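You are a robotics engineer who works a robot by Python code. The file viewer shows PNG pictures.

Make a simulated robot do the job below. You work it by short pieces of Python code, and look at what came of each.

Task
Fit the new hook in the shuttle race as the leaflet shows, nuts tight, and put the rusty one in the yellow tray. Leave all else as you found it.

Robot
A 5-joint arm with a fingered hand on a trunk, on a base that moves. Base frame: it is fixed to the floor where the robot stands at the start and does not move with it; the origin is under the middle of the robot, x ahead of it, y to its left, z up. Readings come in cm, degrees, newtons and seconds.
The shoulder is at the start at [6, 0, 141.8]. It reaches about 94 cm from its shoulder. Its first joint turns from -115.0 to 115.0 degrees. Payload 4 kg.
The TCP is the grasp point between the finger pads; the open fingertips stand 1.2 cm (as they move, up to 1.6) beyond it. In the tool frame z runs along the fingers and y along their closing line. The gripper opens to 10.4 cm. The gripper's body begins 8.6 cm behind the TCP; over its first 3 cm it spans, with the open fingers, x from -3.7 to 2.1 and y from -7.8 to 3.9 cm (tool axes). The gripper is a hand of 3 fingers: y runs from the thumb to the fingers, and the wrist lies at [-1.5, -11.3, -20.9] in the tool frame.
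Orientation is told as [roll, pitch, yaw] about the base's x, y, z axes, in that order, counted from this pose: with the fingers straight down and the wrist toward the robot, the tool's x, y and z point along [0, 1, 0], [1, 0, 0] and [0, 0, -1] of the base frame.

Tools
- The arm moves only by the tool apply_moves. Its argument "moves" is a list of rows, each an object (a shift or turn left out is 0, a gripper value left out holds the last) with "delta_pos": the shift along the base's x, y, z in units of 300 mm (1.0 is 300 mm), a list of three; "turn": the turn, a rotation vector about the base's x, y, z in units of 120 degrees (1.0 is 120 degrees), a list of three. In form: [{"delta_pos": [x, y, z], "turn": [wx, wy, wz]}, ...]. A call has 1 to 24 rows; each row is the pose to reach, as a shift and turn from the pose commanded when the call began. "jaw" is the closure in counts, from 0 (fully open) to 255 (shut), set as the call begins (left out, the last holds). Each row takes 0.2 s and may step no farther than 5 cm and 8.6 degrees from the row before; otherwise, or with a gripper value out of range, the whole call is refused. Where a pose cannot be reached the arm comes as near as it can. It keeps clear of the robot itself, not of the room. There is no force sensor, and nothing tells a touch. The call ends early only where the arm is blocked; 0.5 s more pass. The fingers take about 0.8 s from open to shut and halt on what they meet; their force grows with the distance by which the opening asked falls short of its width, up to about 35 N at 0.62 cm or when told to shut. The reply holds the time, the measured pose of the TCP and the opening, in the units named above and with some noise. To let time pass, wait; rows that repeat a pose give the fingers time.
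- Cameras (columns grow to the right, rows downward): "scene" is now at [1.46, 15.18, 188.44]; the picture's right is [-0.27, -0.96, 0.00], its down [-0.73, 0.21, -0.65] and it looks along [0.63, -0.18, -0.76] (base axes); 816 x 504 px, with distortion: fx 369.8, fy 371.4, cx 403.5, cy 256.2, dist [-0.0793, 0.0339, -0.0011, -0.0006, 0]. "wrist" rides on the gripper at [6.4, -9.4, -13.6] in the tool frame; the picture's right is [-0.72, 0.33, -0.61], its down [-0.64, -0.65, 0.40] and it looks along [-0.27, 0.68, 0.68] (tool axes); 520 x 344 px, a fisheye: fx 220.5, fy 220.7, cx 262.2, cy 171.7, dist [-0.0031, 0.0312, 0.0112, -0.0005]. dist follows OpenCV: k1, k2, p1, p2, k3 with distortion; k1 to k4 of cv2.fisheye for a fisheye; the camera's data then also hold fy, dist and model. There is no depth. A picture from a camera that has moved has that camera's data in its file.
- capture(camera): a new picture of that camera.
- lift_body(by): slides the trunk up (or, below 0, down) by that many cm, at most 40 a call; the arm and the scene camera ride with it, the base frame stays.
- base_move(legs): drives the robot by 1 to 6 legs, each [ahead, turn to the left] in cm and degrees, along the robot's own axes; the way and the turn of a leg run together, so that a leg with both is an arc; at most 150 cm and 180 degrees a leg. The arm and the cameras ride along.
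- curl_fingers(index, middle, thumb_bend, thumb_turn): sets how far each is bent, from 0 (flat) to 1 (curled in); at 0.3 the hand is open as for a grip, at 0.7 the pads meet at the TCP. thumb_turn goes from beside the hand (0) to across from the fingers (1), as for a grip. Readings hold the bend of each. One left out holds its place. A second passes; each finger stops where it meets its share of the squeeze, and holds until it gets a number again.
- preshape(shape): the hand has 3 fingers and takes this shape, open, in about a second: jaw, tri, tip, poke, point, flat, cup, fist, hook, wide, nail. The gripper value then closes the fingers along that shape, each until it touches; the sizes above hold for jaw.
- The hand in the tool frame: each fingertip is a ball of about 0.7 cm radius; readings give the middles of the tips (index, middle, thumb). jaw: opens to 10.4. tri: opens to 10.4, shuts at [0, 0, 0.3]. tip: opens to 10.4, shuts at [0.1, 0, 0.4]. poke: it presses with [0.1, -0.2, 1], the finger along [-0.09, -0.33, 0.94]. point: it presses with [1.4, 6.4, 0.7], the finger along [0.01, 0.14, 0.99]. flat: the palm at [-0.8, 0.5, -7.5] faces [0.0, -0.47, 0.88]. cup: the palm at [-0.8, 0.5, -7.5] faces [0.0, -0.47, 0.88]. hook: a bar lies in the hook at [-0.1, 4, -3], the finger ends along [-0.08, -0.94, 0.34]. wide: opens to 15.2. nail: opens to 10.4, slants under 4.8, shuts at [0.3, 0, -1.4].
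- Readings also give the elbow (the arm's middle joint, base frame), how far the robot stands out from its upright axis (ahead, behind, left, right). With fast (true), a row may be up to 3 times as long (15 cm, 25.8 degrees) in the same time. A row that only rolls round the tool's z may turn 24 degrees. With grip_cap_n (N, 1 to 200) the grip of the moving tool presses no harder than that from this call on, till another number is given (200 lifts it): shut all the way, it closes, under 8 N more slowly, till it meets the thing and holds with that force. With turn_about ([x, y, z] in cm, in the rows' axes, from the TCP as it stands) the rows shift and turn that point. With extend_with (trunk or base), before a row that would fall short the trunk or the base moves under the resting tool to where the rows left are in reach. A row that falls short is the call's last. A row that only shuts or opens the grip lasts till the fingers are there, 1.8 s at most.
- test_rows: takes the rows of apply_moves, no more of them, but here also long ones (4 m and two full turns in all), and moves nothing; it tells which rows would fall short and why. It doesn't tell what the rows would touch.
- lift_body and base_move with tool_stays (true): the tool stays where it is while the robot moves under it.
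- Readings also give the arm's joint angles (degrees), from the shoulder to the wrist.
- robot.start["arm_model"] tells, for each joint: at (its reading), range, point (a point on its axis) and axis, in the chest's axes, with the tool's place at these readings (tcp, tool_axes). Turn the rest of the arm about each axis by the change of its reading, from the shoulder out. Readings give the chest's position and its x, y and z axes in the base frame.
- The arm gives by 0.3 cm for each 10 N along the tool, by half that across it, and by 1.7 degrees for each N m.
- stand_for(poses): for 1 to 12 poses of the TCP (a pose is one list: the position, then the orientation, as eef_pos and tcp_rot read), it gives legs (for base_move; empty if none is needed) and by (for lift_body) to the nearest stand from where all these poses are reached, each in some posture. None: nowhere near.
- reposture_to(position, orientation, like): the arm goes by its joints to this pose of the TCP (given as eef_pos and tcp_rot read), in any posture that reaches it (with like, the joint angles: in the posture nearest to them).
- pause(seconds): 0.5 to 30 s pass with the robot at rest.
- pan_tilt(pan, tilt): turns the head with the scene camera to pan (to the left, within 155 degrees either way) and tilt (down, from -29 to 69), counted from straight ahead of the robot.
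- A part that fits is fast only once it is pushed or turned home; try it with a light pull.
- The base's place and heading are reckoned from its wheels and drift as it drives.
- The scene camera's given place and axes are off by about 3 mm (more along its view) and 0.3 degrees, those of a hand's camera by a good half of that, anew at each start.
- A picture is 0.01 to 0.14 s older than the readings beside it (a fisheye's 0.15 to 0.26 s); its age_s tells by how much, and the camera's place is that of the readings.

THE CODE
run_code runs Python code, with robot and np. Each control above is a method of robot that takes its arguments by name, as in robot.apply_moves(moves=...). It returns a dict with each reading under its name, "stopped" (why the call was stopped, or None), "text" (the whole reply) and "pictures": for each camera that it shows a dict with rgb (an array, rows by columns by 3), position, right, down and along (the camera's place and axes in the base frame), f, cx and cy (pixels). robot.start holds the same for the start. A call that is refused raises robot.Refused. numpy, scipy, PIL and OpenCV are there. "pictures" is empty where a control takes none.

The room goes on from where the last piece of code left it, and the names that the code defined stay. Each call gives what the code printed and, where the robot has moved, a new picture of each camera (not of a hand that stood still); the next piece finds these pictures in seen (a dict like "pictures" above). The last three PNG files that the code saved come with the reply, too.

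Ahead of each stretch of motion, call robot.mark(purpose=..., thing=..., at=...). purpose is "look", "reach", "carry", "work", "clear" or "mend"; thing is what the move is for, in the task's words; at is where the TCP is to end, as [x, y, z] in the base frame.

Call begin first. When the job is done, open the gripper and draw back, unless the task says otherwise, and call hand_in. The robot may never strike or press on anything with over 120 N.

Request:
begin()

```text
The code runs in /workdir/runs/start0.
time: 0.0
eef_pos: [31.09, -13.65, 95.51]
tcp_rot: [3.2, -28.2, -34.9]
opening: 10.37
shape: jaw
bend: [0.3, 0.3, 0.3, 0.97]
fingertips: [[0.56, 5.79, 0.32], [-1.11, 5.86, 0.41], [-0.05, -5.93, 0.21]]
joint angles: [32.2, 96.5, 0.0, 133.4, 0.0, -115.2, 3.1]
elbow: [34.0, -17.9, 134.12]
trunk travel left (down, up): [-93.1, 5.9]
robot x, y, heading: [-0.38, 0.43, -0.0]
stands out: [42.6, 28.6, 32.6, 32.6]
chest position: [0.05, -0.04, 141.77]
chest axes: [[1.0, 0.0, 0.0], [0.0, 1.0, 0.0], [0.0, 0.0, 1.0]]
head pan, tilt: [-15.8, 49.4]
at 0 s; pictures: scene, wrist
```

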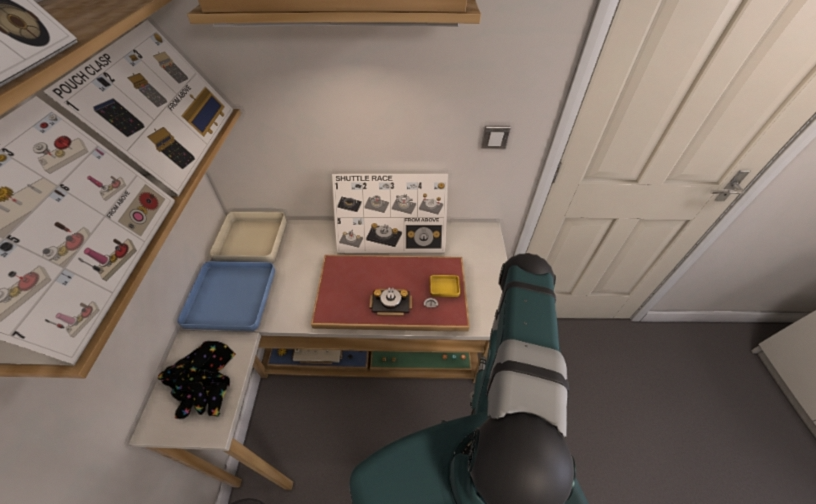

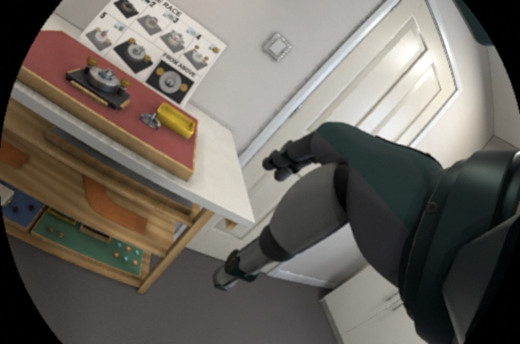

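```python
import numpy as np, cv2
from PIL import Image
s=robot.start
for k,v in s.items():
    if k!='pictures': print(k, v)
for c,p in s['pictures'].items():
    print(c,{k:v for k,v in p.items() if k!='rgb'}, p['rgb'].shape)
def crop(p,box,scale,name):
    im=Image.fromarray(p['rgb']).crop(box)
    im=im.resize((int(im.width*scale),int(im.height*scale)),Image.LANCZOS); im.save(name)
crop(s['pictures']['scene'],(320,160,480,260),8,'a.png')
crop(s['pictures']['scene'],(340,250,480,335),8,'b.png')
crop(s['pictures']['wrist'],(20,0,240,170),5,'c.png')
```

```text
stopped None
text time: 0.0
eef_pos: [31.09, -13.65, 95.51]
tcp_rot: [3.2, -28.2, -34.9]
opening: 10.37
shape: jaw
bend: [0.3, 0.3, 0.3, 0.97]
fingertips: [[0.56, 5.79, 0.32], [-1.11, 5.86, 0.41], [-0.05, -5.93, 0.21]]
joint angles: [32.2, 96.5, 0.0, 133.4, 0.0, -115.2, 3.1]
elbow: [34.0, -17.9, 134.12]
trunk travel left (down, up): [-93.1, 5.9]
robot x, y, heading: [-0.38, 0.43, -0.0]
stands out: [42.6, 28.6, 32.6, 32.6]
chest position: [0.05, -0.04, 141.77]
chest axes: [[1.0, 0.0, 0.0], [0.0, 1.0, 0.0], [0.0, 0.0, 1.0]]
head pan, tilt: [-15.8, 49.4]
time 0.0
eef_pos [31.09, -13.65, 95.51]
tcp_rot [3.2, -28.2, -34.9]
opening 10.37
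shape jaw
bend [0.3, 0.3, 0.3, 0.97]
fingertips [[0.56, 5.79, 0.32], [-1.11, 5.86, 0.41], [-0.05, -5.93, 0.21]]
joint angles [32.2, 96.5, 0.0, 133.4, 0.0, -115.2, 3.1]
elbow [34.0, -17.9, 134.12]
trunk travel left (down, up) [-93.1, 5.9]
robot x, y, heading [-0.38, 0.43, -0.0]
stands out [42.6, 28.6, 32.6, 32.6]
chest position [0.05, -0.04, 141.77]
chest axes [[1.0, 0.0, 0.0], [0.0, 1.0, 0.0], [0.0, 0.0, 1.0]]
head pan, tilt [-15.8, 49.4]
arm_model {'at': [32.23, 96.53, 0.0, 133.4, 0.0, -115.17, 3.1], 'range': [[-112.0, 112.0], [-18.0, 155.0], [0.0, 0.0], [2.0, 147.0], [0.0, 0.0], [-115.0, 115.0], [-172.0, 172.0]], 'point': [[6.0, 0.0, -9.99], [6.0, 0.0, 0.01], [14.55, -5.4, -1.15], [34.16, -17.76, -7.57], [28.85, -14.41, -17.73], [13.24, -4.57, -33.25], [18.62, -7.96, -36.19]], 'axis': [[0.0, 0.0, -1.0], [0.5334, 0.8459, 0.0], [0.0, 0.0, 0.0], [0.5334, 0.8459, 0.0], [0.0, 0.0, 0.0], [0.5334, 0.8459, 0.0], [0.7681, -0.4843, -0.4188]], 'slides': [False, False, False, False, False, False, False], 'tcp': [31.01, -13.76, -46.24], 'tool_axes': [[0.5518, 0.8326, 0.0491], [0.7217, -0.5062, 0.4721], [0.4179, -0.225, -0.8802]]}
scene {'position': array([  1.46,  15.18, 188.44]), 'right': array([-0.2727, -0.9621,  0.    ]), 'down': array([-0.7309,  0.2071, -0.6502]), 'along': array([ 0.6256, -0.1773, -0.7597]), 'f': 369.8, 'cx': 403.5, 'cy': 256.2, 'fy': 371.4, 'dist': array([-0.0793,  0.0339, -0.0011, -0.0006,  0.    ]), 'model': 'radial', 'age_s': 0.085} (504, 816, 3)
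wrist {'position': array([ 22.02,  -0.65, 103.39]), 'right': array([-0.4183, -0.6254,  0.6588]), 'down': array([-0.6555, -0.2942, -0.6955]), 'along': array([ 0.6288, -0.7227, -0.2869]), 'f': 220.5, 'cx': 262.2, 'cy': 171.7, 'fy': 220.7, 'dist': array([-0.0031,  0.0312,  0.0112, -0.0005]), 'model': 'fisheye', 'age_s': 0.244} (344, 520, 3)
at 0 s; pictures: a.png, b.png, c.png
```

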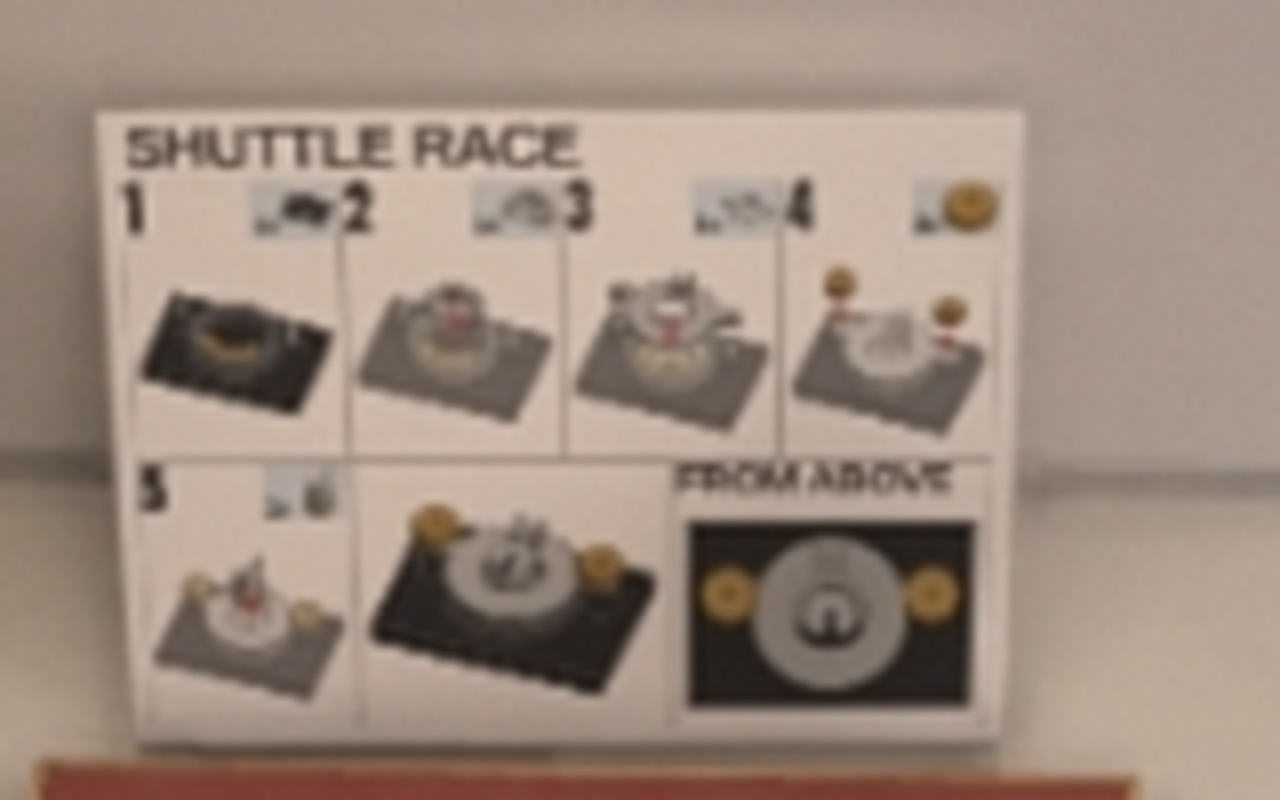

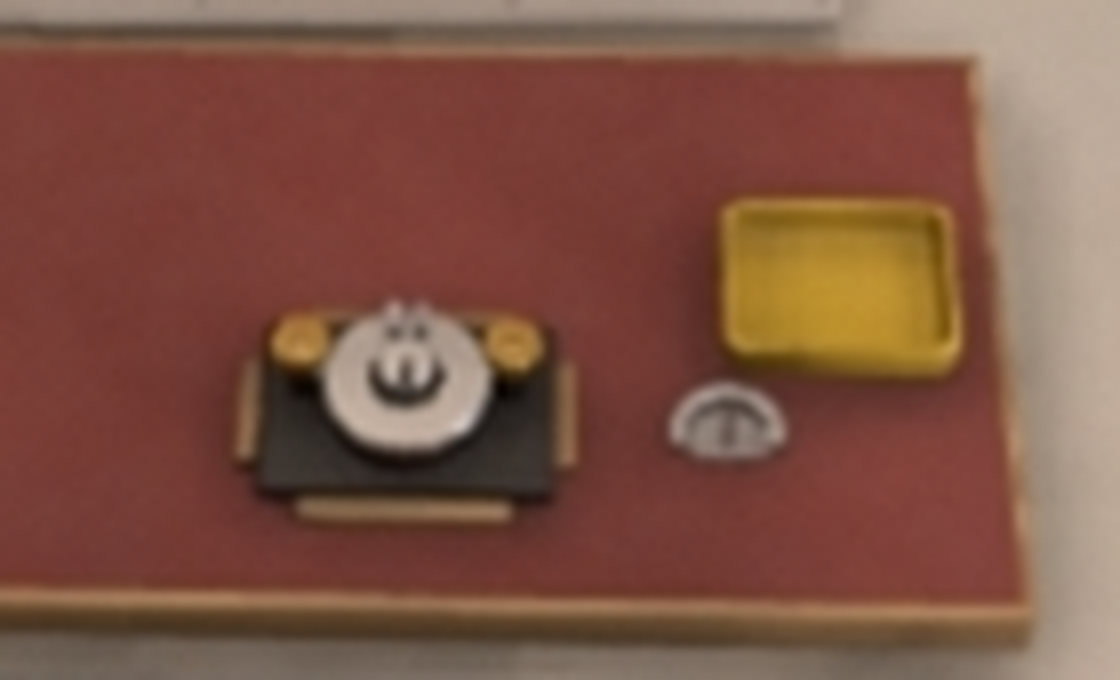

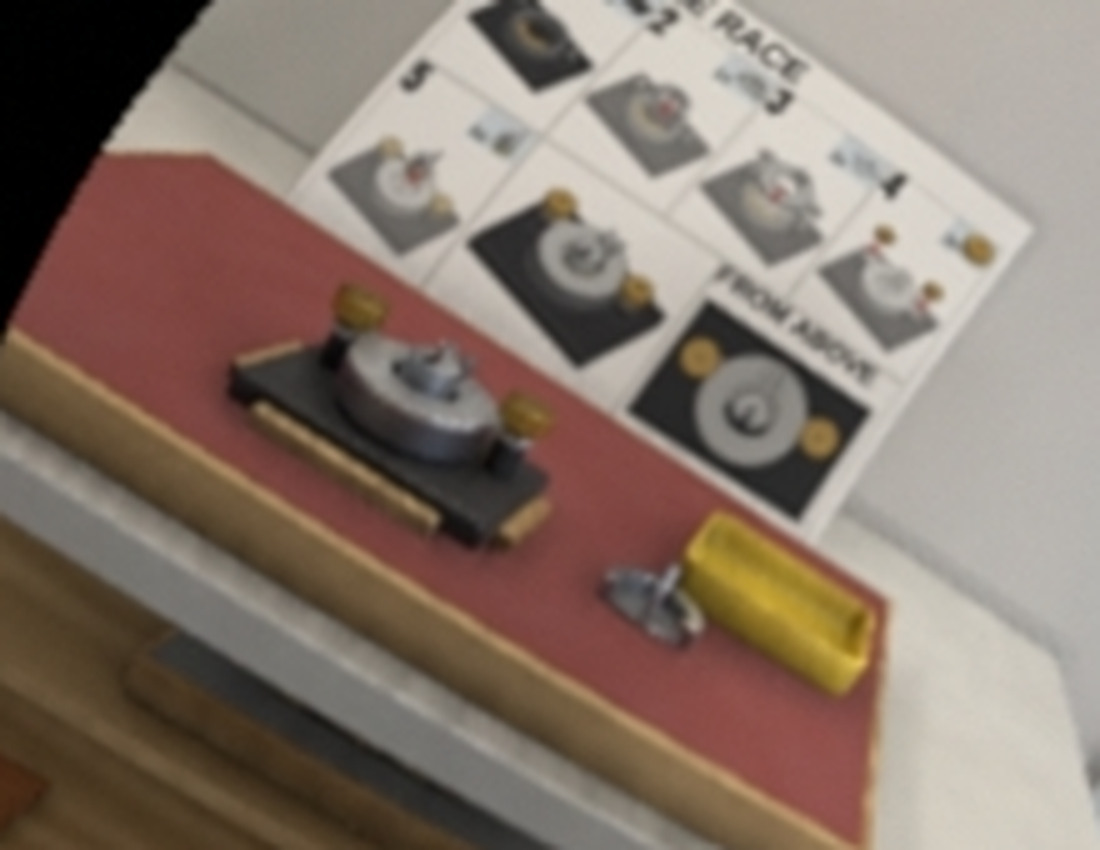

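```python
from scipy.spatial.transform import Rotation as Rot
def K(p): return np.array([[p['f'],0,p['cx']],[0,p['fy'],p['cy']],[0,0,1.]])
def Rc(p): return np.array([p['right'],p['down'],p['along']]).T
def ray(p,uv):
    uv=np.array(uv,float).reshape(-1,1,2)
    if p['model']=='fisheye': n=cv2.fisheye.undistortPoints(uv,K(p),np.array(p['dist'],float))
    else: n=cv2.undistortPointsIter(uv,K(p),np.array(p['dist'],float),None,None,(3,50,1e-9))
    n=n.reshape(-1,2); d=np.c_[n,np.ones(len(n))]@Rc(p).T
    d/=np.linalg.norm(d,axis=1)[:,None]
    return d[0] if len(d)==1 else d
def proj(p,X):
    X=np.array(X,float).reshape(-1,3); c=(X-p['position'])@Rc(p)
    if p['model']=='fisheye':
        r=np.hypot(c[:,0],c[:,1]); th=np.arctan2(r,c[:,2]); k=p['dist']
        td=th*(1+k[0]*th**2+k[1]*th**4+k[2]*th**6+k[3]*th**8)
        s=td/np.maximum(r,1e-9)
        u=np.c_[p['f']*c[:,0]*s+p['cx'],p['fy']*c[:,1]*s+p['cy']]
    else:
        u=cv2.projectPoints(c,np.zeros(3),np.zeros(3),K(p),np.array(p['dist'],float))[0].reshape(-1,2)
    return u[0] if len(u)==1 else u
def onz(p,uv,z):
    d=ray(p,uv); o=np.array(p['position'])
    if d.ndim==1: return o+d*(z-o[2])/d[2]
    return o+d*((z-o[2])/d[:,2])[:,None]
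def tri(obs):
    A=np.zeros((3,3));b=np.zeros(3)
    for p,uv in obs:
        d=ray(p,uv);M=np.eye(3)-np.outer(d,d);A+=M;b+=M@p['position']
    X=np.linalg.solve(A,b)
    return X,[np.round(proj(p,X)-np.array(uv),1) for p,uv in obs]
np.set_printoptions(precision=2,suppress=True,linewidth=160)
S0=s['pictures']['scene'];W0=s['pictures']['wrist']
def b(u,v): return (340+u/8-.5,250+v/8-.5)
def c(u,v): return (20+u/5-.5,v/5-.5)
for n,a1,a2 in [('nutL',b(300,338),c(362,298)),('nutR',b(513,342),c(527,408)),('hook',b(728,425),c(655,605)),('base FL',b(257,487),c(232,368)),('base FR',b(553,492),c(485,530)),('mat BR',b(975,60),c(888,603)),('tray FR',b(958,358),c(862,660)),('trayBL',b(728,203),c(718,515))]:
    print(n,tri([(S0,a1),(W0,a2)]))
```

```text
nutL (array([72.48,  4.21, 86.96]), [array([ 0.1, -0.1]), array([-0.3, -0. ])])
nutR (array([69.89, -4.32, 86.9 ]), [array([ 0.2, -0.1]), array([-0.3, -0.1])])
hook (array([ 65.8 , -12.82,  83.11]), [array([ 0.7, -0.1]), array([-1. , -0.4])])
base FL (array([68.02,  7.3 , 83.55]), [array([ 0.1, -0.1]), array([-0.2, -0. ])])
base FR (array([64.44, -4.61, 83.54]), [array([ 0.5, -0.2]), array([-0.8, -0.2])])
mat BR (array([ 82.46, -30.58,  82.33]), [array([0.2, 0. ]), array([-0.2, -0.1])])
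tray FR (array([ 64.86, -22.48,  85.46]), [array([0.3, 0. ]), array([-0.4, -0.2])])
trayBL (array([ 76.1 , -16.11,  84.43]), [array([ 0.4, -0.1]), array([-0.6, -0.3])])
at 0 s; pictures: none, as the robot has not moved
```

```python
import time
def cap(cam,n=8):
    acc=None;pos=[];ax=[]
    for i in range(n):
        r=robot.capture(camera=cam); p=r['pictures'][cam]
        acc=p['rgb'].astype(np.float32) if acc is None else acc+p['rgb']
        pos.append(p['position']);ax.append([p['right'],p['down'],p['along']])
    q=dict(p);q['f32']=acc/n;q['rgb']=np.clip(acc/n+.5,0,255).astype(np.uint8)
    q['position']=np.mean(pos,0);A=np.mean(ax,0);U,_,Vt=np.linalg.svd(A);A=U@Vt
    q['right'],q['down'],q['along']=A
    q['pos_sd']=np.std(pos,0)
    return q
t=time.time();S0=cap('scene',12);W0=cap('wrist',12);print(time.time()-t,S0['pos_sd'],W0['pos_sd'])
def sharp(f,sig=0.9,it=12):
    f=f.astype(np.float32)+5;e=f.copy()
    for i in range(it):
        e*=cv2.GaussianBlur(f/np.maximum(cv2.GaussianBlur(e,(0,0),sig),1e-3),(0,0),sig)
    return e-5
def zoom(p,box,scale,name,sig=0.9,it=12,gain=1.0):
    f=p.get('f32',p['rgb']).astype(np.float32)
    if it: f=sharp(f,sig,it)
    x0,y0,x1,y1=box
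    im=cv2.resize(f[y0:y1,x0:x1],None,fx=scale,fy=scale,interpolation=cv2.INTER_CUBIC)
    im=np.clip(im*gain,0,255).astype(np.uint8)
    if name: Image.fromarray(im).save(name)
    return im
zoom(S0,(320,160,480,260),8,'a.png');zoom(S0,(360,265,470,325),12,'b.png');zoom(W0,(50,10,210,145),7,'c.png')
for n,uv in [('bench back R',(260,335)),('bench front R',(229,451)),('bench front L',(130,444)),('table FR',(490,339)),('table mid',(390,337)),('leaflet BL',(336,253)),('leaflet BR',(444,253))]:
    print(n,onz(S0,uv,80))
r=robot.capture(camera='wrist');print(r['text'])
```

```text
15.797199249267578 [0. 0. 0.] [0. 0. 0.]
bench back R [70.8  44.84 80.  ]
bench front R [36.69 54.59 80.  ]
bench front L [45.56 81.57 80.  ]
table FR [ 48.94 -27.64  80.  ]
table mid [58.68  3.54 80.  ]
leaflet BL [99.5  14.74 80.  ]
leaflet BR [ 88.03 -25.74  80.  ]
taken
at 0 s; pictures: a.png, b.png, c.png
```

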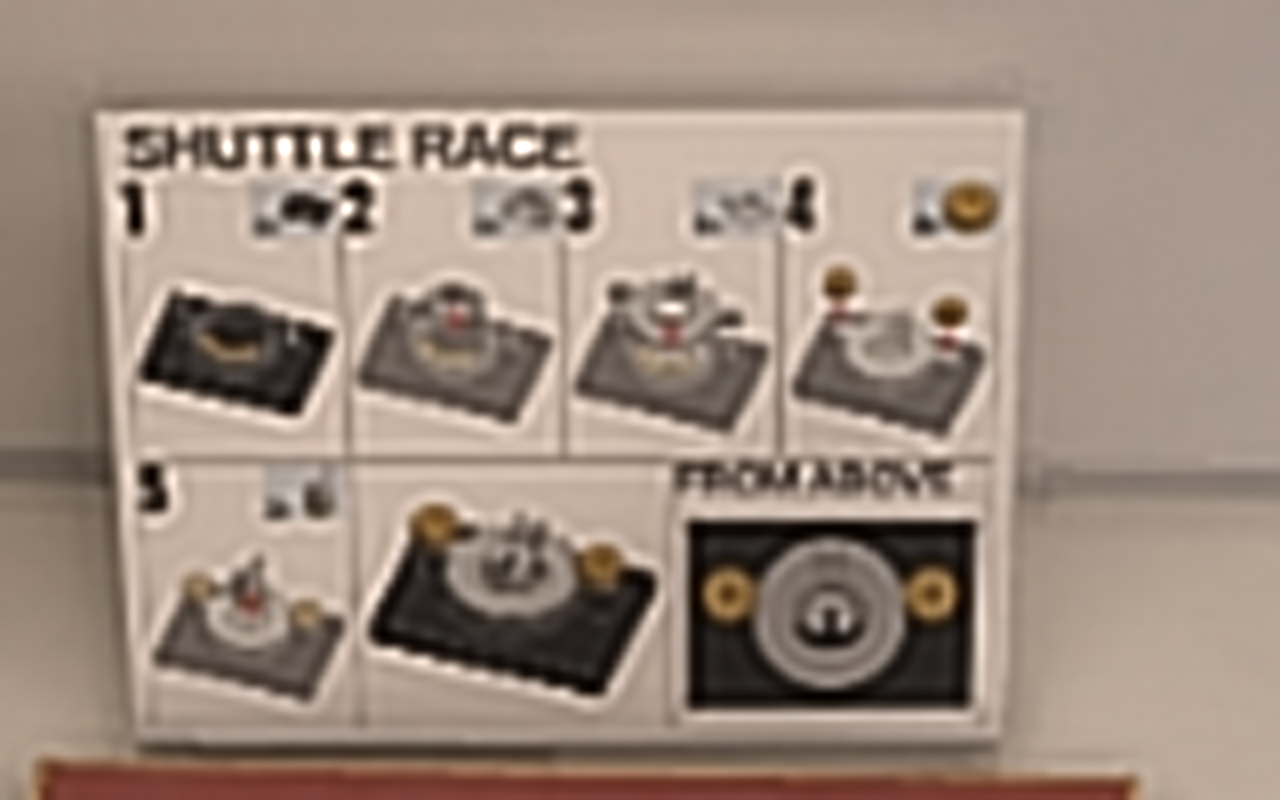

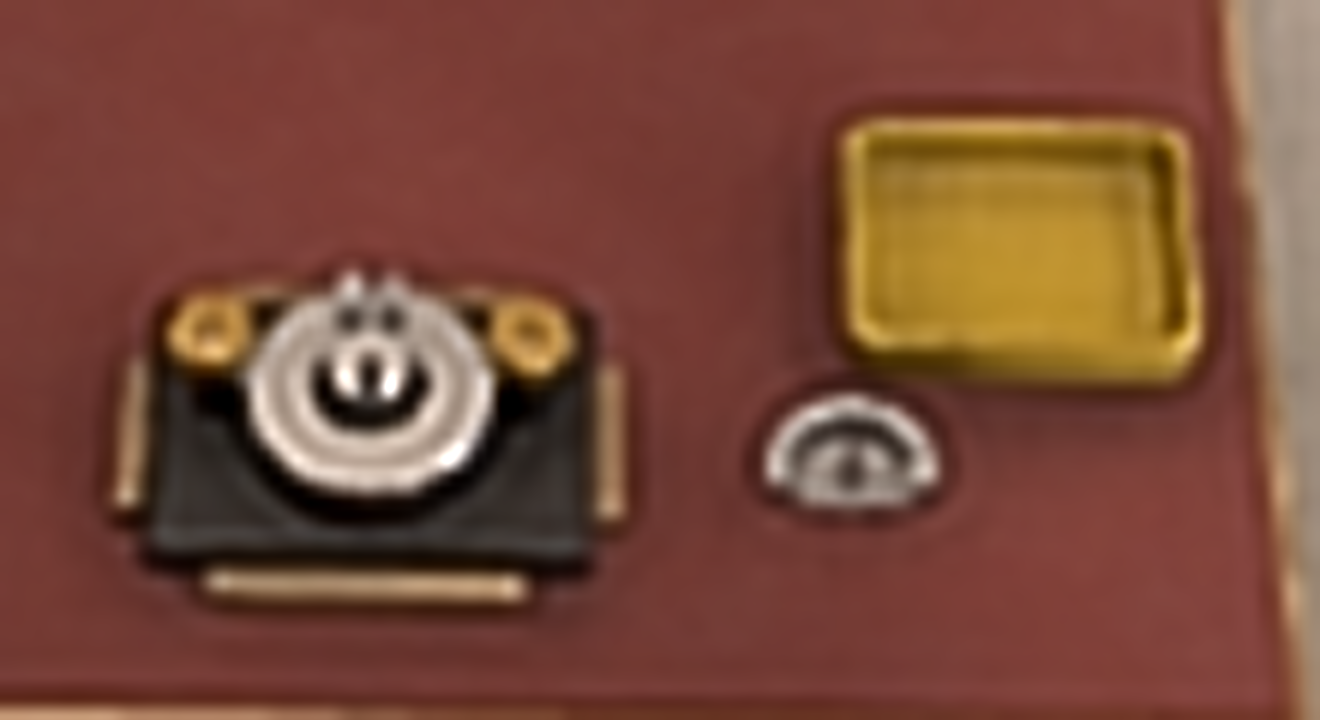

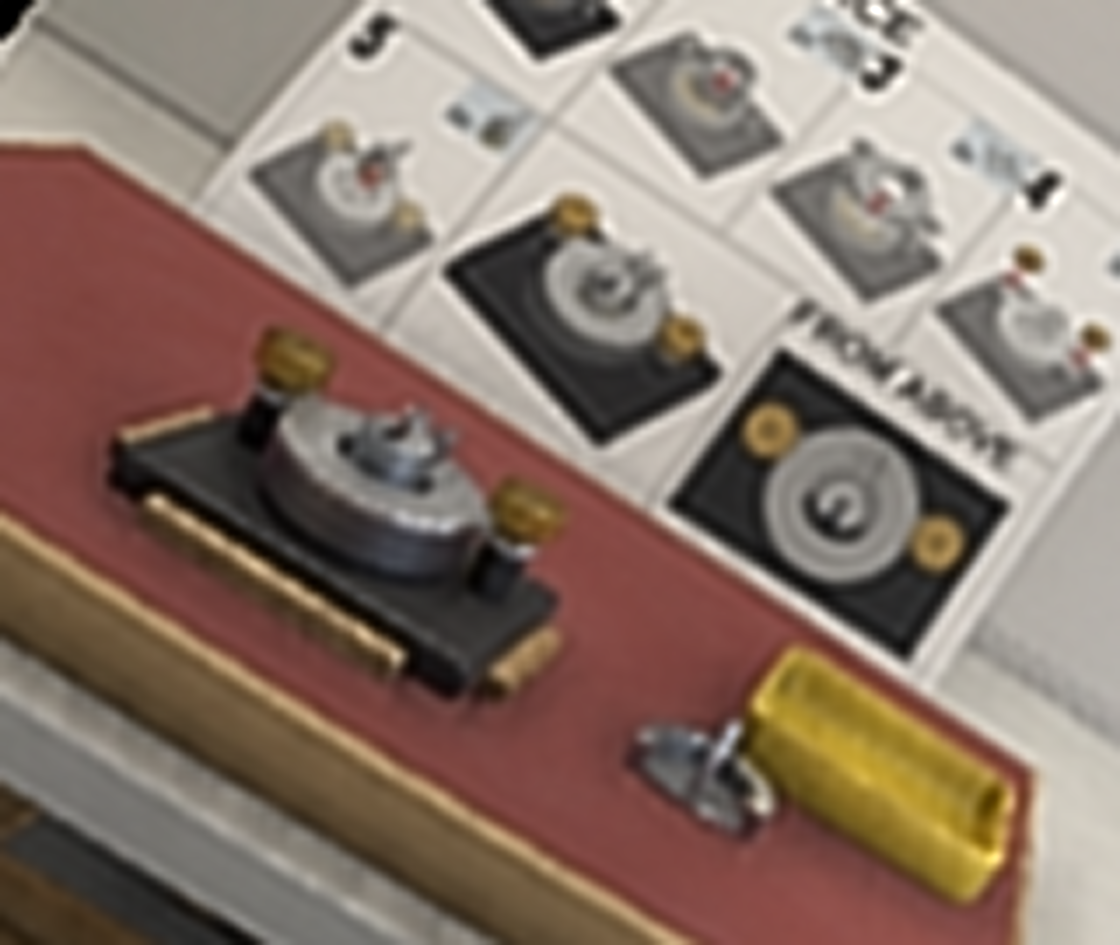

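```python
AM=s['arm_model']
R0=np.array([[0,1,0],[1,0,0],[0,0,-1.]]).T
def rpy2R(r): return Rot.from_euler('xyz',r,degrees=True).as_matrix()@R0
def R2rpy(R): return Rot.from_matrix(R@R0.T).as_euler('xyz',degrees=True)
print(rpy2R(s['tcp_rot']).T, np.array(AM['tool_axes']))
def fk(q):
    p=np.array(AM['tcp'],float);R=np.array(AM['tool_axes']).T.copy()
    for j in [6,5,3,1,0]:
        a=np.array(AM['axis'][j]);a=a/np.linalg.norm(a);o=np.array(AM['point'][j])
        M=Rot.from_rotvec(a*np.radians(q[j]-AM['at'][j])).as_matrix()
        p=o+M@(p-o);R=M@R
    return p,R
Rt=np.array(AM['tool_axes']).T
AT=Rt.T@np.array(AM['axis'][6]);AT/=np.linalg.norm(AT)
WT=Rt.T@(np.array(AM['point'][5])-np.array(AM['tcp']))
print(AT,WT,np.degrees(np.arctan2(AT[1],AT[2])))
print(fk([0,60,0,80,0,3,0]))
for pose in [[70,0,93,0,0,0],[70,0,86,0,0,0]]:
    print(robot.stand_for(poses=[pose]))
```

```text
[[ 0.55  0.83  0.05]
 [ 0.72 -0.5   0.47]
 [ 0.42 -0.22 -0.88]] [[ 0.55  0.83  0.05]
 [ 0.72 -0.51  0.47]
 [ 0.42 -0.23 -0.88]]
[0.  0.6 0.8] [ -1.52 -11.34 -20.93] 36.99993383192288
(array([ 74.26,   1.51, -31.95]), array([[ 0.,  1., -0.],
       [ 1., -0.,  0.],
       [-0.,  0., -1.]]))
{'stopped': None, 'text': 'legs: [[0.0, -15.0]]\nby: -10.0', 'legs': [[0.0, -15.0]], 'by': -10.0, 'pictures': {}}
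{'stopped': None, 'text': 'legs: [[0.0, -15.0]]\nby: -20.0', 'legs': [[0.0, -15.0]], 'by': -20.0, 'pictures': {}}
at 0 s; pictures: scene, wrist
```

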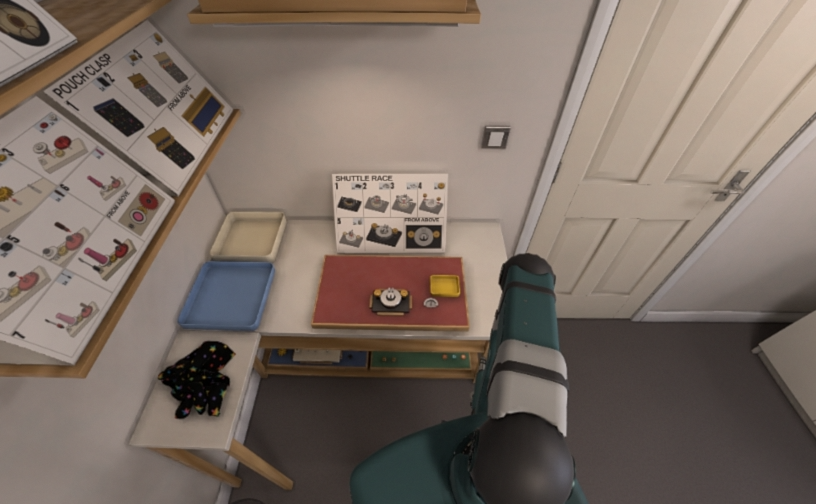

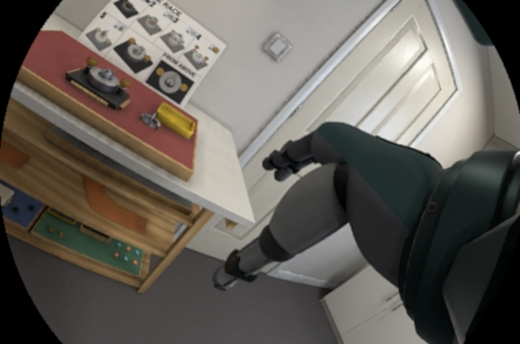

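```python
AT=np.array([0,np.sin(np.radians(37)),np.cos(np.radians(37))])
def Rz(a): return Rot.from_euler('z',a,degrees=True).as_matrix()
def Ry(a): return Rot.from_euler('y',a,degrees=True).as_matrix()
def Rx(a): return Rot.from_euler('x',a,degrees=True).as_matrix()
def ori(az,al,ph): return Rz(az)@Ry(37-al)@R0@Rot.from_rotvec(AT*np.radians(ph)).as_matrix()
J1=np.array([6.,0.])
def pose(P,al=37,ph=0,tp=(0,0,0)):
    "tool point tp at P, roll axis al from straight down, roll ph -> TCP, R"
    P=np.array(P,float);tp=np.array(tp,float)
    az=np.degrees(np.arctan2(P[1]-J1[1],P[0]-J1[0]))
    for i in range(30):
        R=ori(az,al,ph);W=P+R@(WT-tp)
        e=(W[:2]-J1)@np.array([-np.sin(np.radians(az)),np.cos(np.radians(az))])
        az+=np.degrees(e/np.linalg.norm(P[:2]-J1))
    R=ori(az,al,ph)
    return P-R@tp,R
def alph(R):
    a=R@AT;al=np.degrees(np.arccos(-a[2]));az=np.degrees(np.arctan2(a[1],a[0]))
    M=ori(az,al,0).T@R;ph=np.degrees(Rot.from_matrix(M).as_rotvec()@AT)
    return az,al,ph
CMD={'p':np.array(s['eef_pos'],float),'R':rpy2R(s['tcp_rot'])}
print(alph(CMD['R']))
def rows_of(poses):
    return [{'delta_pos':[float(x) for x in (p-CMD['p'])/30],'turn':[float(x) for x in Rot.from_matrix(R@CMD['R'].T).as_rotvec(degrees=True)/120]} for p,R in poses]
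def chk(poses):
    pp,RR=CMD['p'],CMD['R'];m=[0,0]
    for p,R in poses:
        m[0]=max(m[0],np.linalg.norm(p-pp));m[1]=max(m[1],np.degrees(Rot.from_matrix(R@RR.T).magnitude()));pp,RR=p,R
    return len(poses),np.round(m,2)
LOG=[]
def show(r):
    print('t',r['time'],'stopped',r['stopped'],'pos',r['eef_pos'],'rot',r['tcp_rot'],'open',r['opening'],'tips',r['fingertips'],'bend',r['bend'],'q',r['joint angles'])
    print('  cmd',CMD['p'],R2rpy(CMD['R']),'err',np.array(r['eef_pos'])-CMD['p'],Rot.from_matrix(rpy2R(r['tcp_rot'])@CMD['R'].T).as_rotvec(degrees=True))
def run(poses,quiet=False,**kw):
    global last
    r=robot.apply_moves(moves=rows_of(poses),**kw)
    CMD['p'],CMD['R']=poses[-1][0].copy(),poses[-1][1].copy()
    last=r;LOG.append({k:v for k,v in r.items() if k!='pictures'})
    if not quiet or r['stopped']: show(r)
    extra=[l for l in r['text'].split('\n') if l.split(':')[0] not in s]
    if extra: print('  extra:',extra)
    return r
def ease(n):
    t=np.arange(1,n+1)/n
    return 0.5*t+0.5*(3*t*t-2*t**3)
def seg(A,B,n,tp=(0,0,0),e=True):
    A=np.array(A,float);B=np.array(B,float)
    return [pose((A+(B-A)*t)[:3],*(A+(B-A)*t)[3:5],tp=tp) for t in (ease(n) if e else np.arange(1,n+1)/n)]
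az,al,ph=alph(CMD['R'])
A=[*CMD['p'],al,ph];B=[72,0,121,58,0]
ps=seg(A,B,15)
print(chk(ps));print(robot.test_rows(moves=rows_of(ps))['text'])
CT=np.array([6.4,-9.4,-13.6])
print(CMD['R'].T@(W0['position']-CMD['p']), (CMD['R'].T@Rc(W0)).T)
```

```text
(np.float64(-32.08663701848965), np.float64(65.26924811795392), np.float64(3.104850306731956))
(15, array([4.17, 3.34]))
every row is in reach
fingertips at the last pose, as now bent (base frame): [[77.5, 0.3, 122.9], [77.5, -1.4, 122.8], [66.5, 0.0, 118.8]]
[  6.24  -9.39 -13.65] [[-0.72  0.32 -0.61]
 [-0.64 -0.65  0.4 ]
 [-0.27  0.68  0.68]]
at 0 s; pictures: scene, wrist
```

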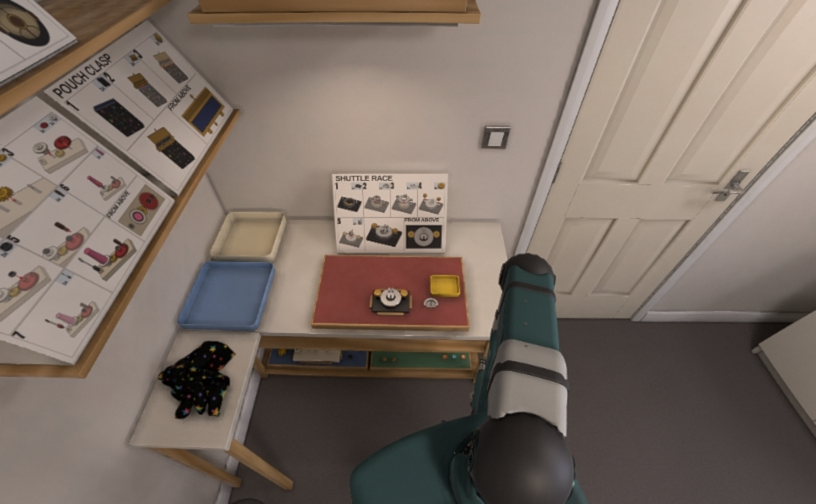

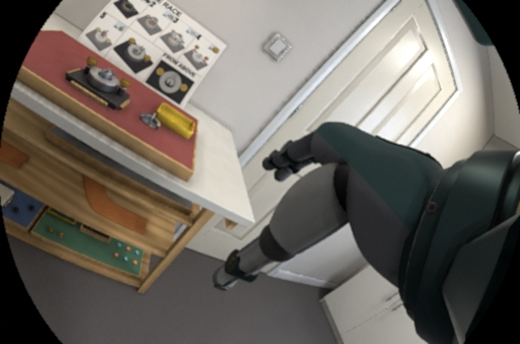

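```python
robot.mark(purpose='reach',thing='bobbin case',at=[72,0,99])
r=run(ps)
r=robot.lift_body(by=-22);CMD['p'][2]-=22;show(r);print(r['text'])
W1=cap('wrist',8);S1=cap('scene',6)
zoom(W1,(0,0,520,344),2.5,'a.png',it=6)
```

```text
t 3.5 stopped None pos [71.95, -0.05, 121.0] rot [-0.1, -20.8, -1.3] open 10.37 tips [[0.56, 5.79, 0.32], [-1.11, 5.86, 0.41], [-0.05, -5.93, 0.21]] bend [0.3, 0.3, 0.3, 0.97] q [1.4, 42.1, 0.0, 105.2, 0.0, -25.1, 0.0]
  cmd [ 72.   0. 121.] [  0.   -21.    -1.32] err [-0.05 -0.05  0.  ] [-0.09  0.2  -0.02]
  extra: ["joints allow a turn about the tool's z of: [0.0, 0.0]"]
t 6.7 stopped None pos [71.84, -0.01, 99.04] rot [-0.1, -20.9, -1.4] open 10.37 tips [[0.56, 5.79, 0.32], [-1.11, 5.86, 0.41], [-0.05, -5.93, 0.21]] bend [0.3, 0.3, 0.3, 0.97] q [1.4, 42.1, 0.0, 105.3, 0.0, -25.3, 0.0]
  cmd [72.  0. 99.] [  0.   -21.    -1.32] err [-0.16 -0.01  0.04] [-0.09  0.1  -0.12]
time: 6.7
eef_pos: [71.84, -0.01, 99.04]
tcp_rot: [-0.1, -20.9, -1.4]
opening: 10.37
shape: jaw
bend: [0.3, 0.3, 0.3, 0.97]
fingertips: [[0.56, 5.79, 0.32], [-1.11, 5.86, 0.41], [-0.05, -5.93, 0.21]]
joint angles: [1.4, 42.1, 0.0, 105.3, 0.0, -25.3, 0.0]
elbow: [31.02, -0.75, 142.54]
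trunk travel left (down, up): [-71.1, 27.9]
robot x, y, heading: [-0.38, 0.43, -0.0]
stands out: [78.6, 28.6, 32.6, 32.6]
chest position: [-0.01, 0.01, 119.83]
chest axes: [[1.0, 0.0, -0.0001], [0.0, 1.0, -0.0001], [0.0001, 0.0001, 1.0]]
head pan, tilt: [-15.8, 49.4]
at 7 s; pictures: scene, wrist, a.png
```

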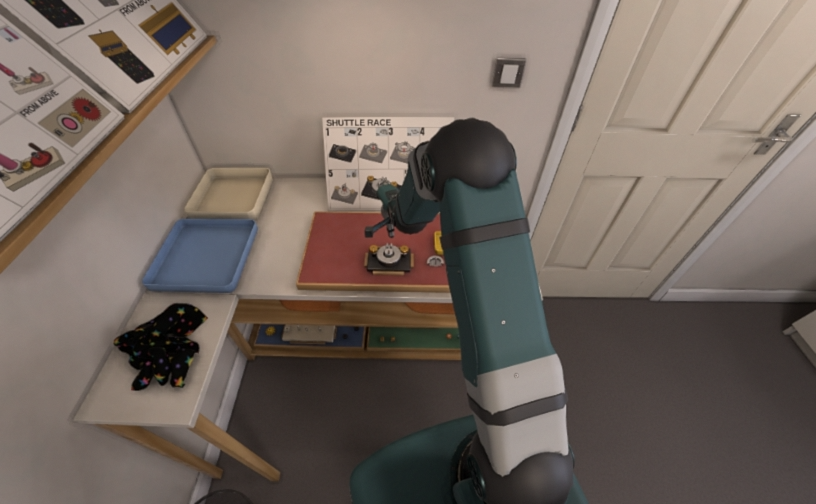

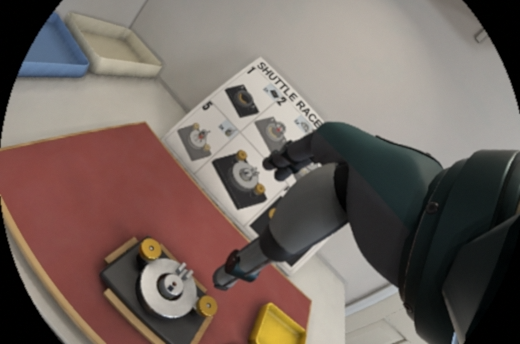

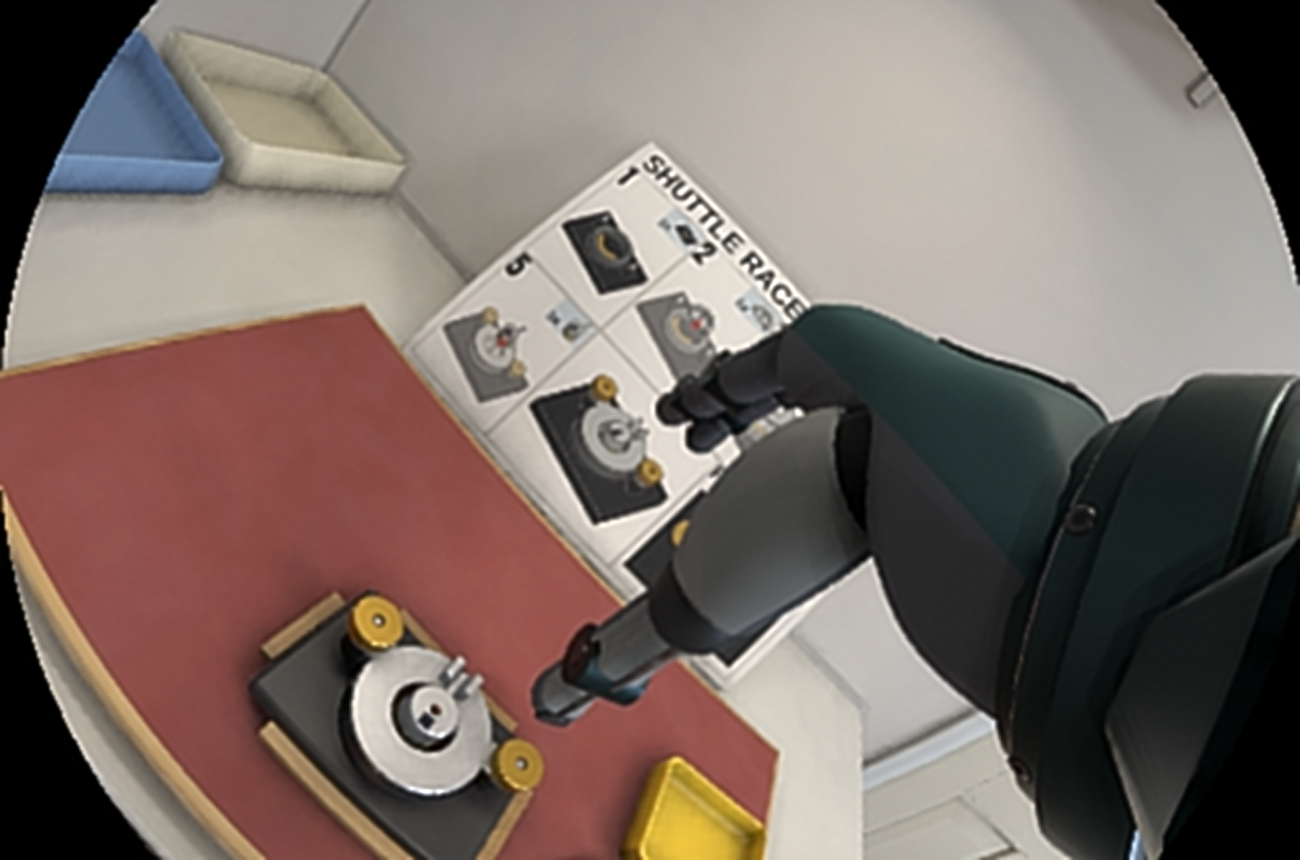

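```python
def sample(p,X,sig=0.8,it=8,gain=1.0,gam=1.0):
    f=p.get('f32',p['rgb']).astype(np.float32)
    if it: f=sharp(f,sig,it)
    sh=X.shape[:2];uv=proj(p,X.reshape(-1,3)).reshape(*sh,2).astype(np.float32)
    im=cv2.remap(f,uv[...,0],uv[...,1],cv2.INTER_CUBIC)
    im=255*(np.clip(im*gain,0,255)/255)**gam
    return np.ascontiguousarray(im.astype(np.uint8))
class View:
    def __init__(s,p,C,w,h=None,px=1000,mode='look',**kw):
        s.p=p;s.C=np.array(C,float);h=h or w*0.75;s.k=px/w;s.W=px;s.H=int(h*s.k)
        if mode=='look':
            d=s.C-p['position'];d/=np.linalg.norm(d);s.r=np.cross(d,[0,0,1.]);s.r/=np.linalg.norm(s.r);s.d=np.cross(d,s.r)
        elif mode=='top': s.r=np.array([0,-1.,0]);s.d=np.array([-1.,0,0])
        else: s.r,s.d=mode
        u,v=np.meshgrid(np.arange(s.W),np.arange(s.H))
        X=s.C+((u-s.W/2)/s.k)[...,None]*s.r+((v-s.H/2)/s.k)[...,None]*s.d
        s.im=sample(p,X,**kw)
    def pt(s,u,v): return s.C+(u-s.W/2)/s.k*s.r+(v-s.H/2)/s.k*s.d
    def uv(s,u,v): return proj(s.p,s.pt(u,v))
    def ob(s,u,v): return (s.p,s.uv(u,v))
    def onz(s,u,v,z): return onz(s.p,s.uv(u,v),z)
    def px(s,X):
        X=np.array(X,float).reshape(-1,3);o=s.p['position'];n=np.cross(s.r,s.d)
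        Y=o+(X-o)*(((s.C-o)@n)/((X-o)@n))[:,None]-s.C
        return np.c_[Y@s.r*s.k+s.W/2,Y@s.d*s.k+s.H/2]
    def line(s,X,col=(0,255,0)):
        cv2.polylines(s.im,[np.round(s.px(X)*16).astype(np.int32)],False,col,1,cv2.LINE_AA,4);return s
    def dot(s,X,col=(0,255,0)):
        for u,v in s.px(X): cv2.drawMarker(s.im,(int(round(u)),int(round(v))),col,cv2.MARKER_CROSS,11,1)
        return s
    def save(s,n): Image.fromarray(s.im).save(n);return s
def circ(c,r,n=73,a0=0,a1=360):
    t=np.radians(np.linspace(a0,a1,n));return np.array(c,float)+np.c_[r*np.cos(t),r*np.sin(t),0*t]
V1=View(W1,[70.5,0,85],15,px=1200).save('a.png')
View(W1,[96,2,92],32,h=28,px=1200).save('b.png')
View(S1,[70,-3,85],28,h=16,px=1200).save('c.png')
```

```text
at 7 s; pictures: a.png, b.png, c.png
```

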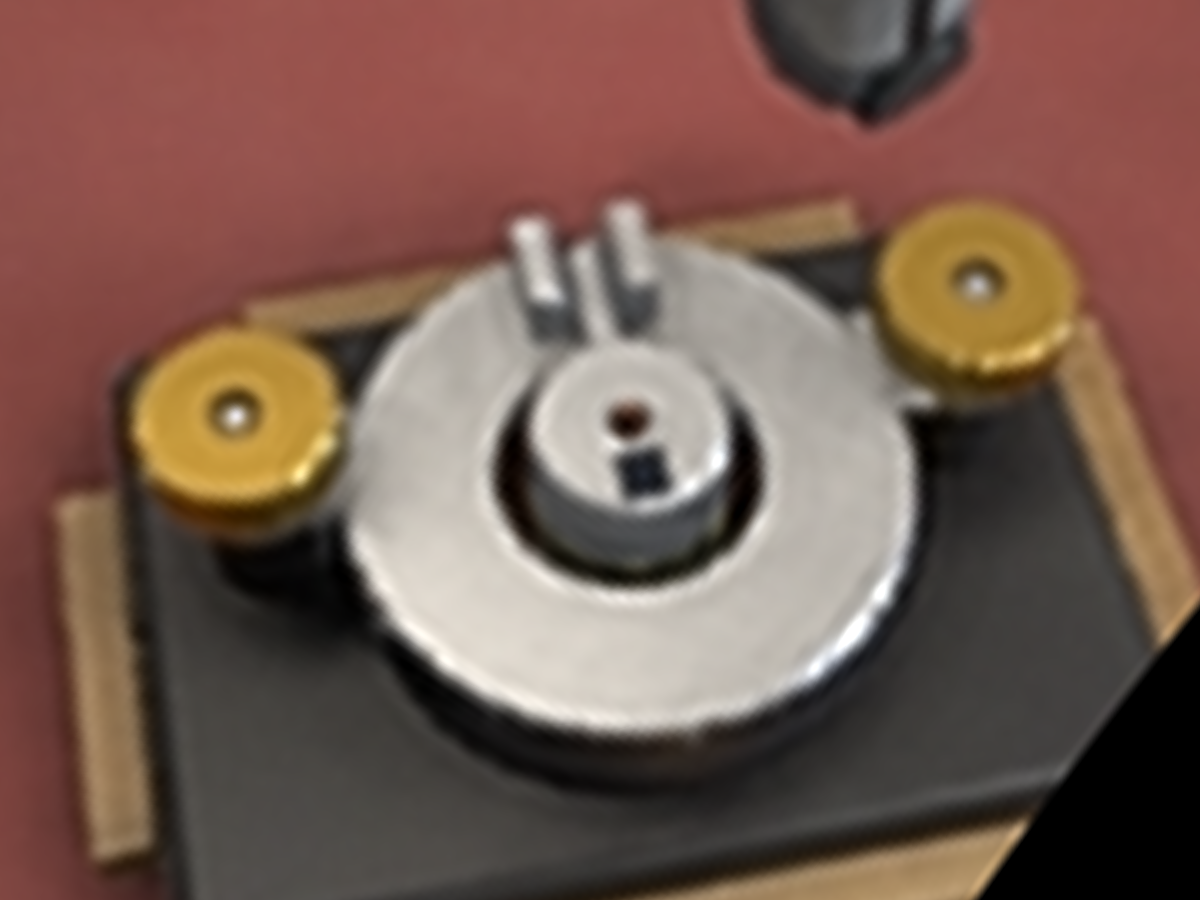

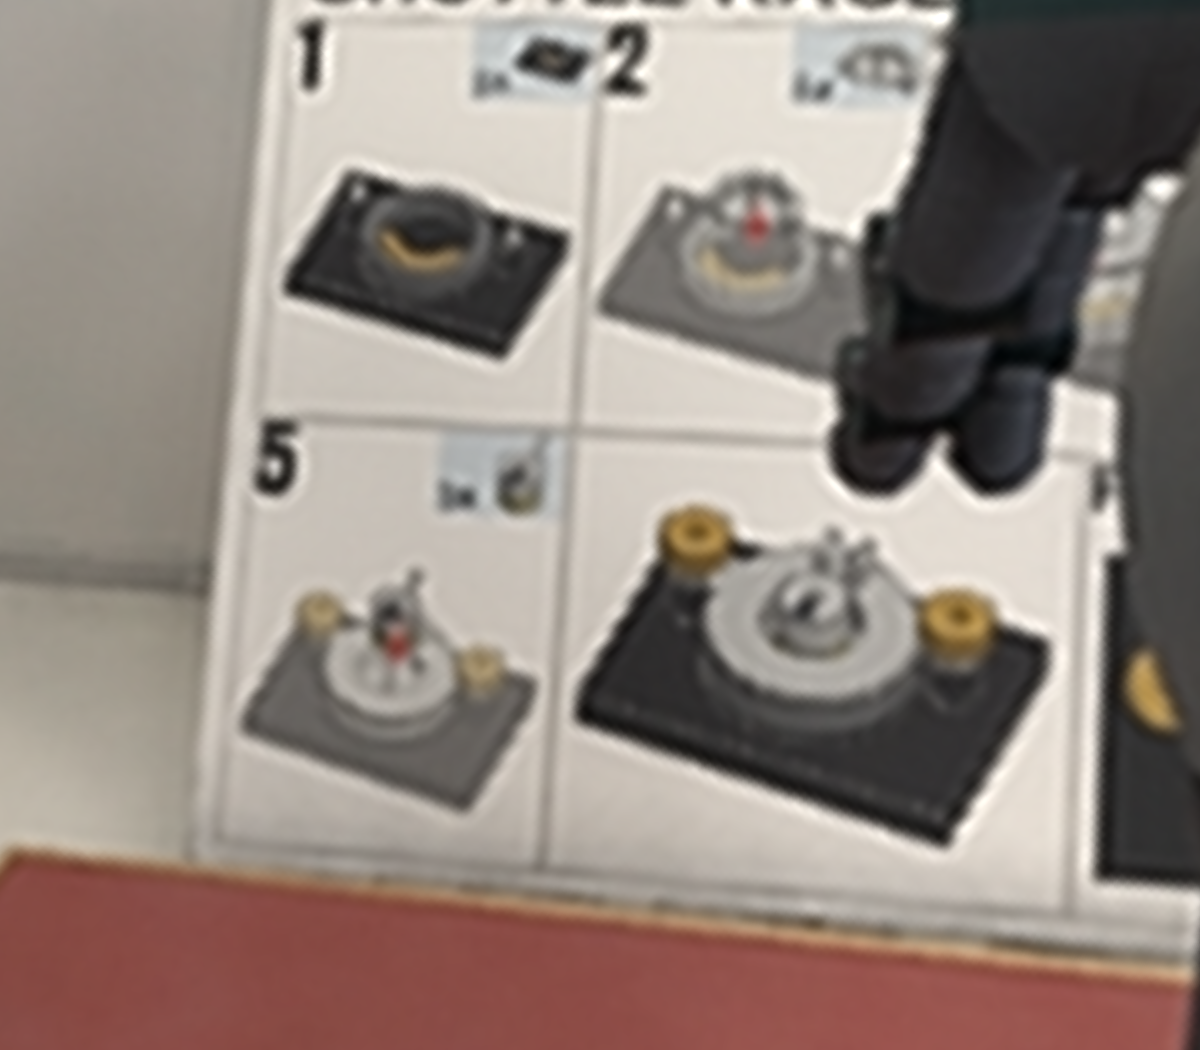

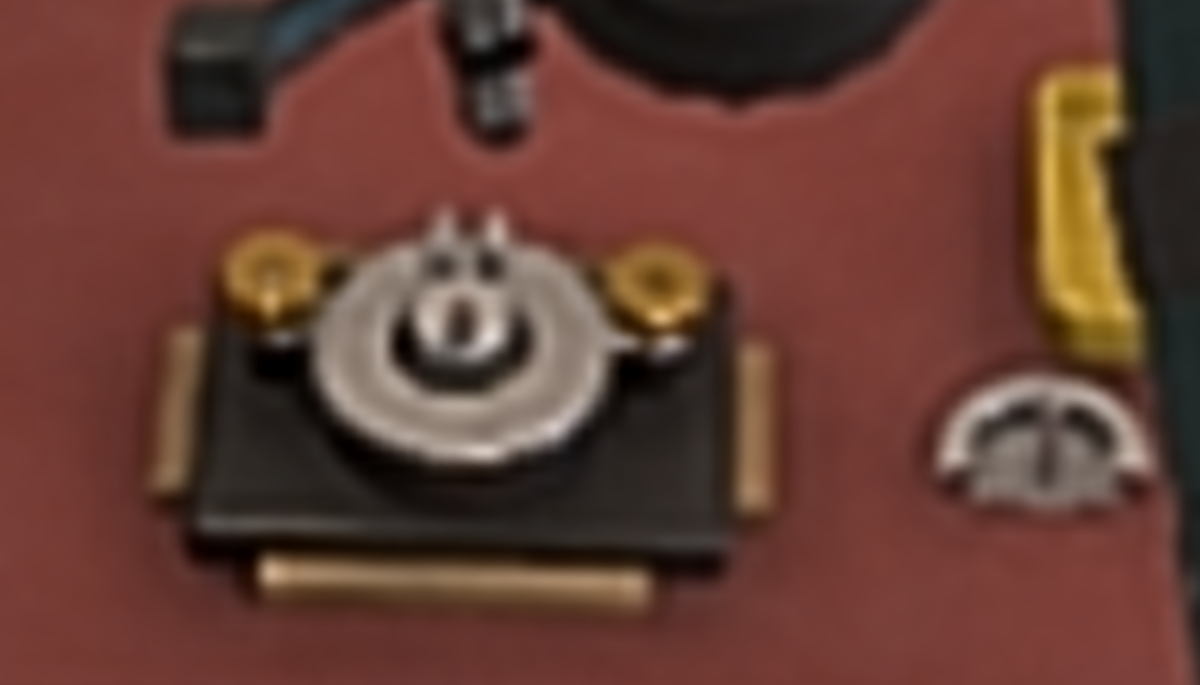

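```python
def hw(t):
    t=np.array(t,float).reshape(-1,3);return np.c_[t[:,0],t@np.array([0,AT[2],-AT[1]]),t@AT]
FK=[]
def curl(**kw):
    global last
    r=robot.curl_fingers(**kw);last=r;FK.append((r['bend'],r['fingertips']))
    print('bend',r['bend'],'open',r['opening'],'stopped',r['stopped'],'tips',r['fingertips']);print(' x,w,h',hw(r['fingertips']).tolist())
    return r
robot.mark(purpose='reach',thing='bobbin case',at=[72,0,99])
r=curl(index=0.76,middle=1.0,thumb_bend=0.65,thumb_turn=0.6)
print(r['text'])
```

```text
bend [0.73, 0.78, 0.65, 0.75] open 2.19 stopped None tips [[0.66, -0.08, 0.0], [-0.99, -0.5, -1.46], [3.93, -1.59, -0.24]]
 x,w,h [[0.66, -0.06389084080378343, -0.048145201852163866], [-0.99, 0.47933217877834405, -1.4669153562450716], [3.93, -1.125394855418704, -1.1485584092231071]]
time: 8.0
eef_pos: [71.83, -0.02, 98.99]
tcp_rot: [-0.1, -20.9, -1.4]
opening: 2.19
shape: fingers
bend: [0.73, 0.78, 0.65, 0.75]
fingertips: [[0.66, -0.08, 0.0], [-0.99, -0.5, -1.46], [3.93, -1.59, -0.24]]
joint angles: [1.4, 42.2, 0.0, 105.3, 0.0, -25.4, 0.0]
elbow: [31.02, -0.75, 142.54]
trunk travel left (down, up): [-71.1, 27.9]
robot x, y, heading: [-0.38, 0.43, -0.0]
stands out: [75.3, 28.6, 32.6, 32.6]
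chest position: [-0.02, 0.01, 119.84]
chest axes: [[1.0, 0.0, -0.0001], [0.0, 1.0, -0.0001], [0.0001, 0.0001, 1.0]]
head pan, tilt: [-15.8, 49.4]
at 8 s; pictures: scene, wrist
```

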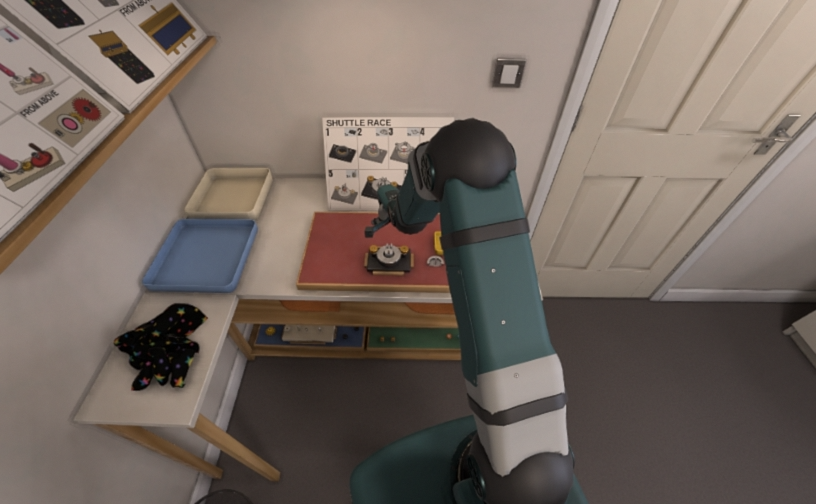

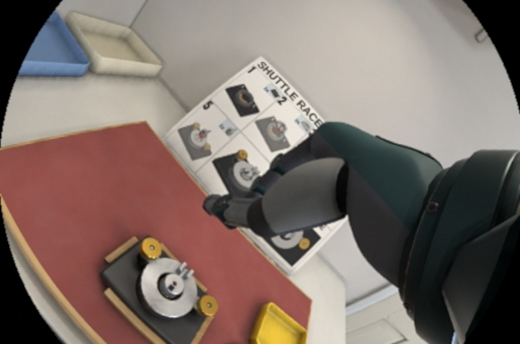

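```python
W1b=cap('wrist',4)
r=curl(index=0.85,thumb_bend=0.8)
W1c=cap('wrist',4)
Image.fromarray(np.hstack([zoom(W1b,(170,90,400,280),3,None,it=4,gain=1.8),zoom(W1c,(170,90,400,280),3,None,it=4,gain=1.8)])).save('a.png')
```

```text
bend [0.85, 0.97, 0.85, 0.69] open 3.33 stopped None tips [[0.45, -1.62, -2.48], [-1.02, -1.12, -5.42], [4.26, 1.09, -1.3]]
 x,w,h [[0.45, 0.19871173114046534, -2.9555564024236043], [-1.02, 2.3673656542311337, -5.002637290386621], [4.26, 1.652872236049212, -0.38224778782574803]]
at 9 s; pictures: scene, wrist, a.png
```

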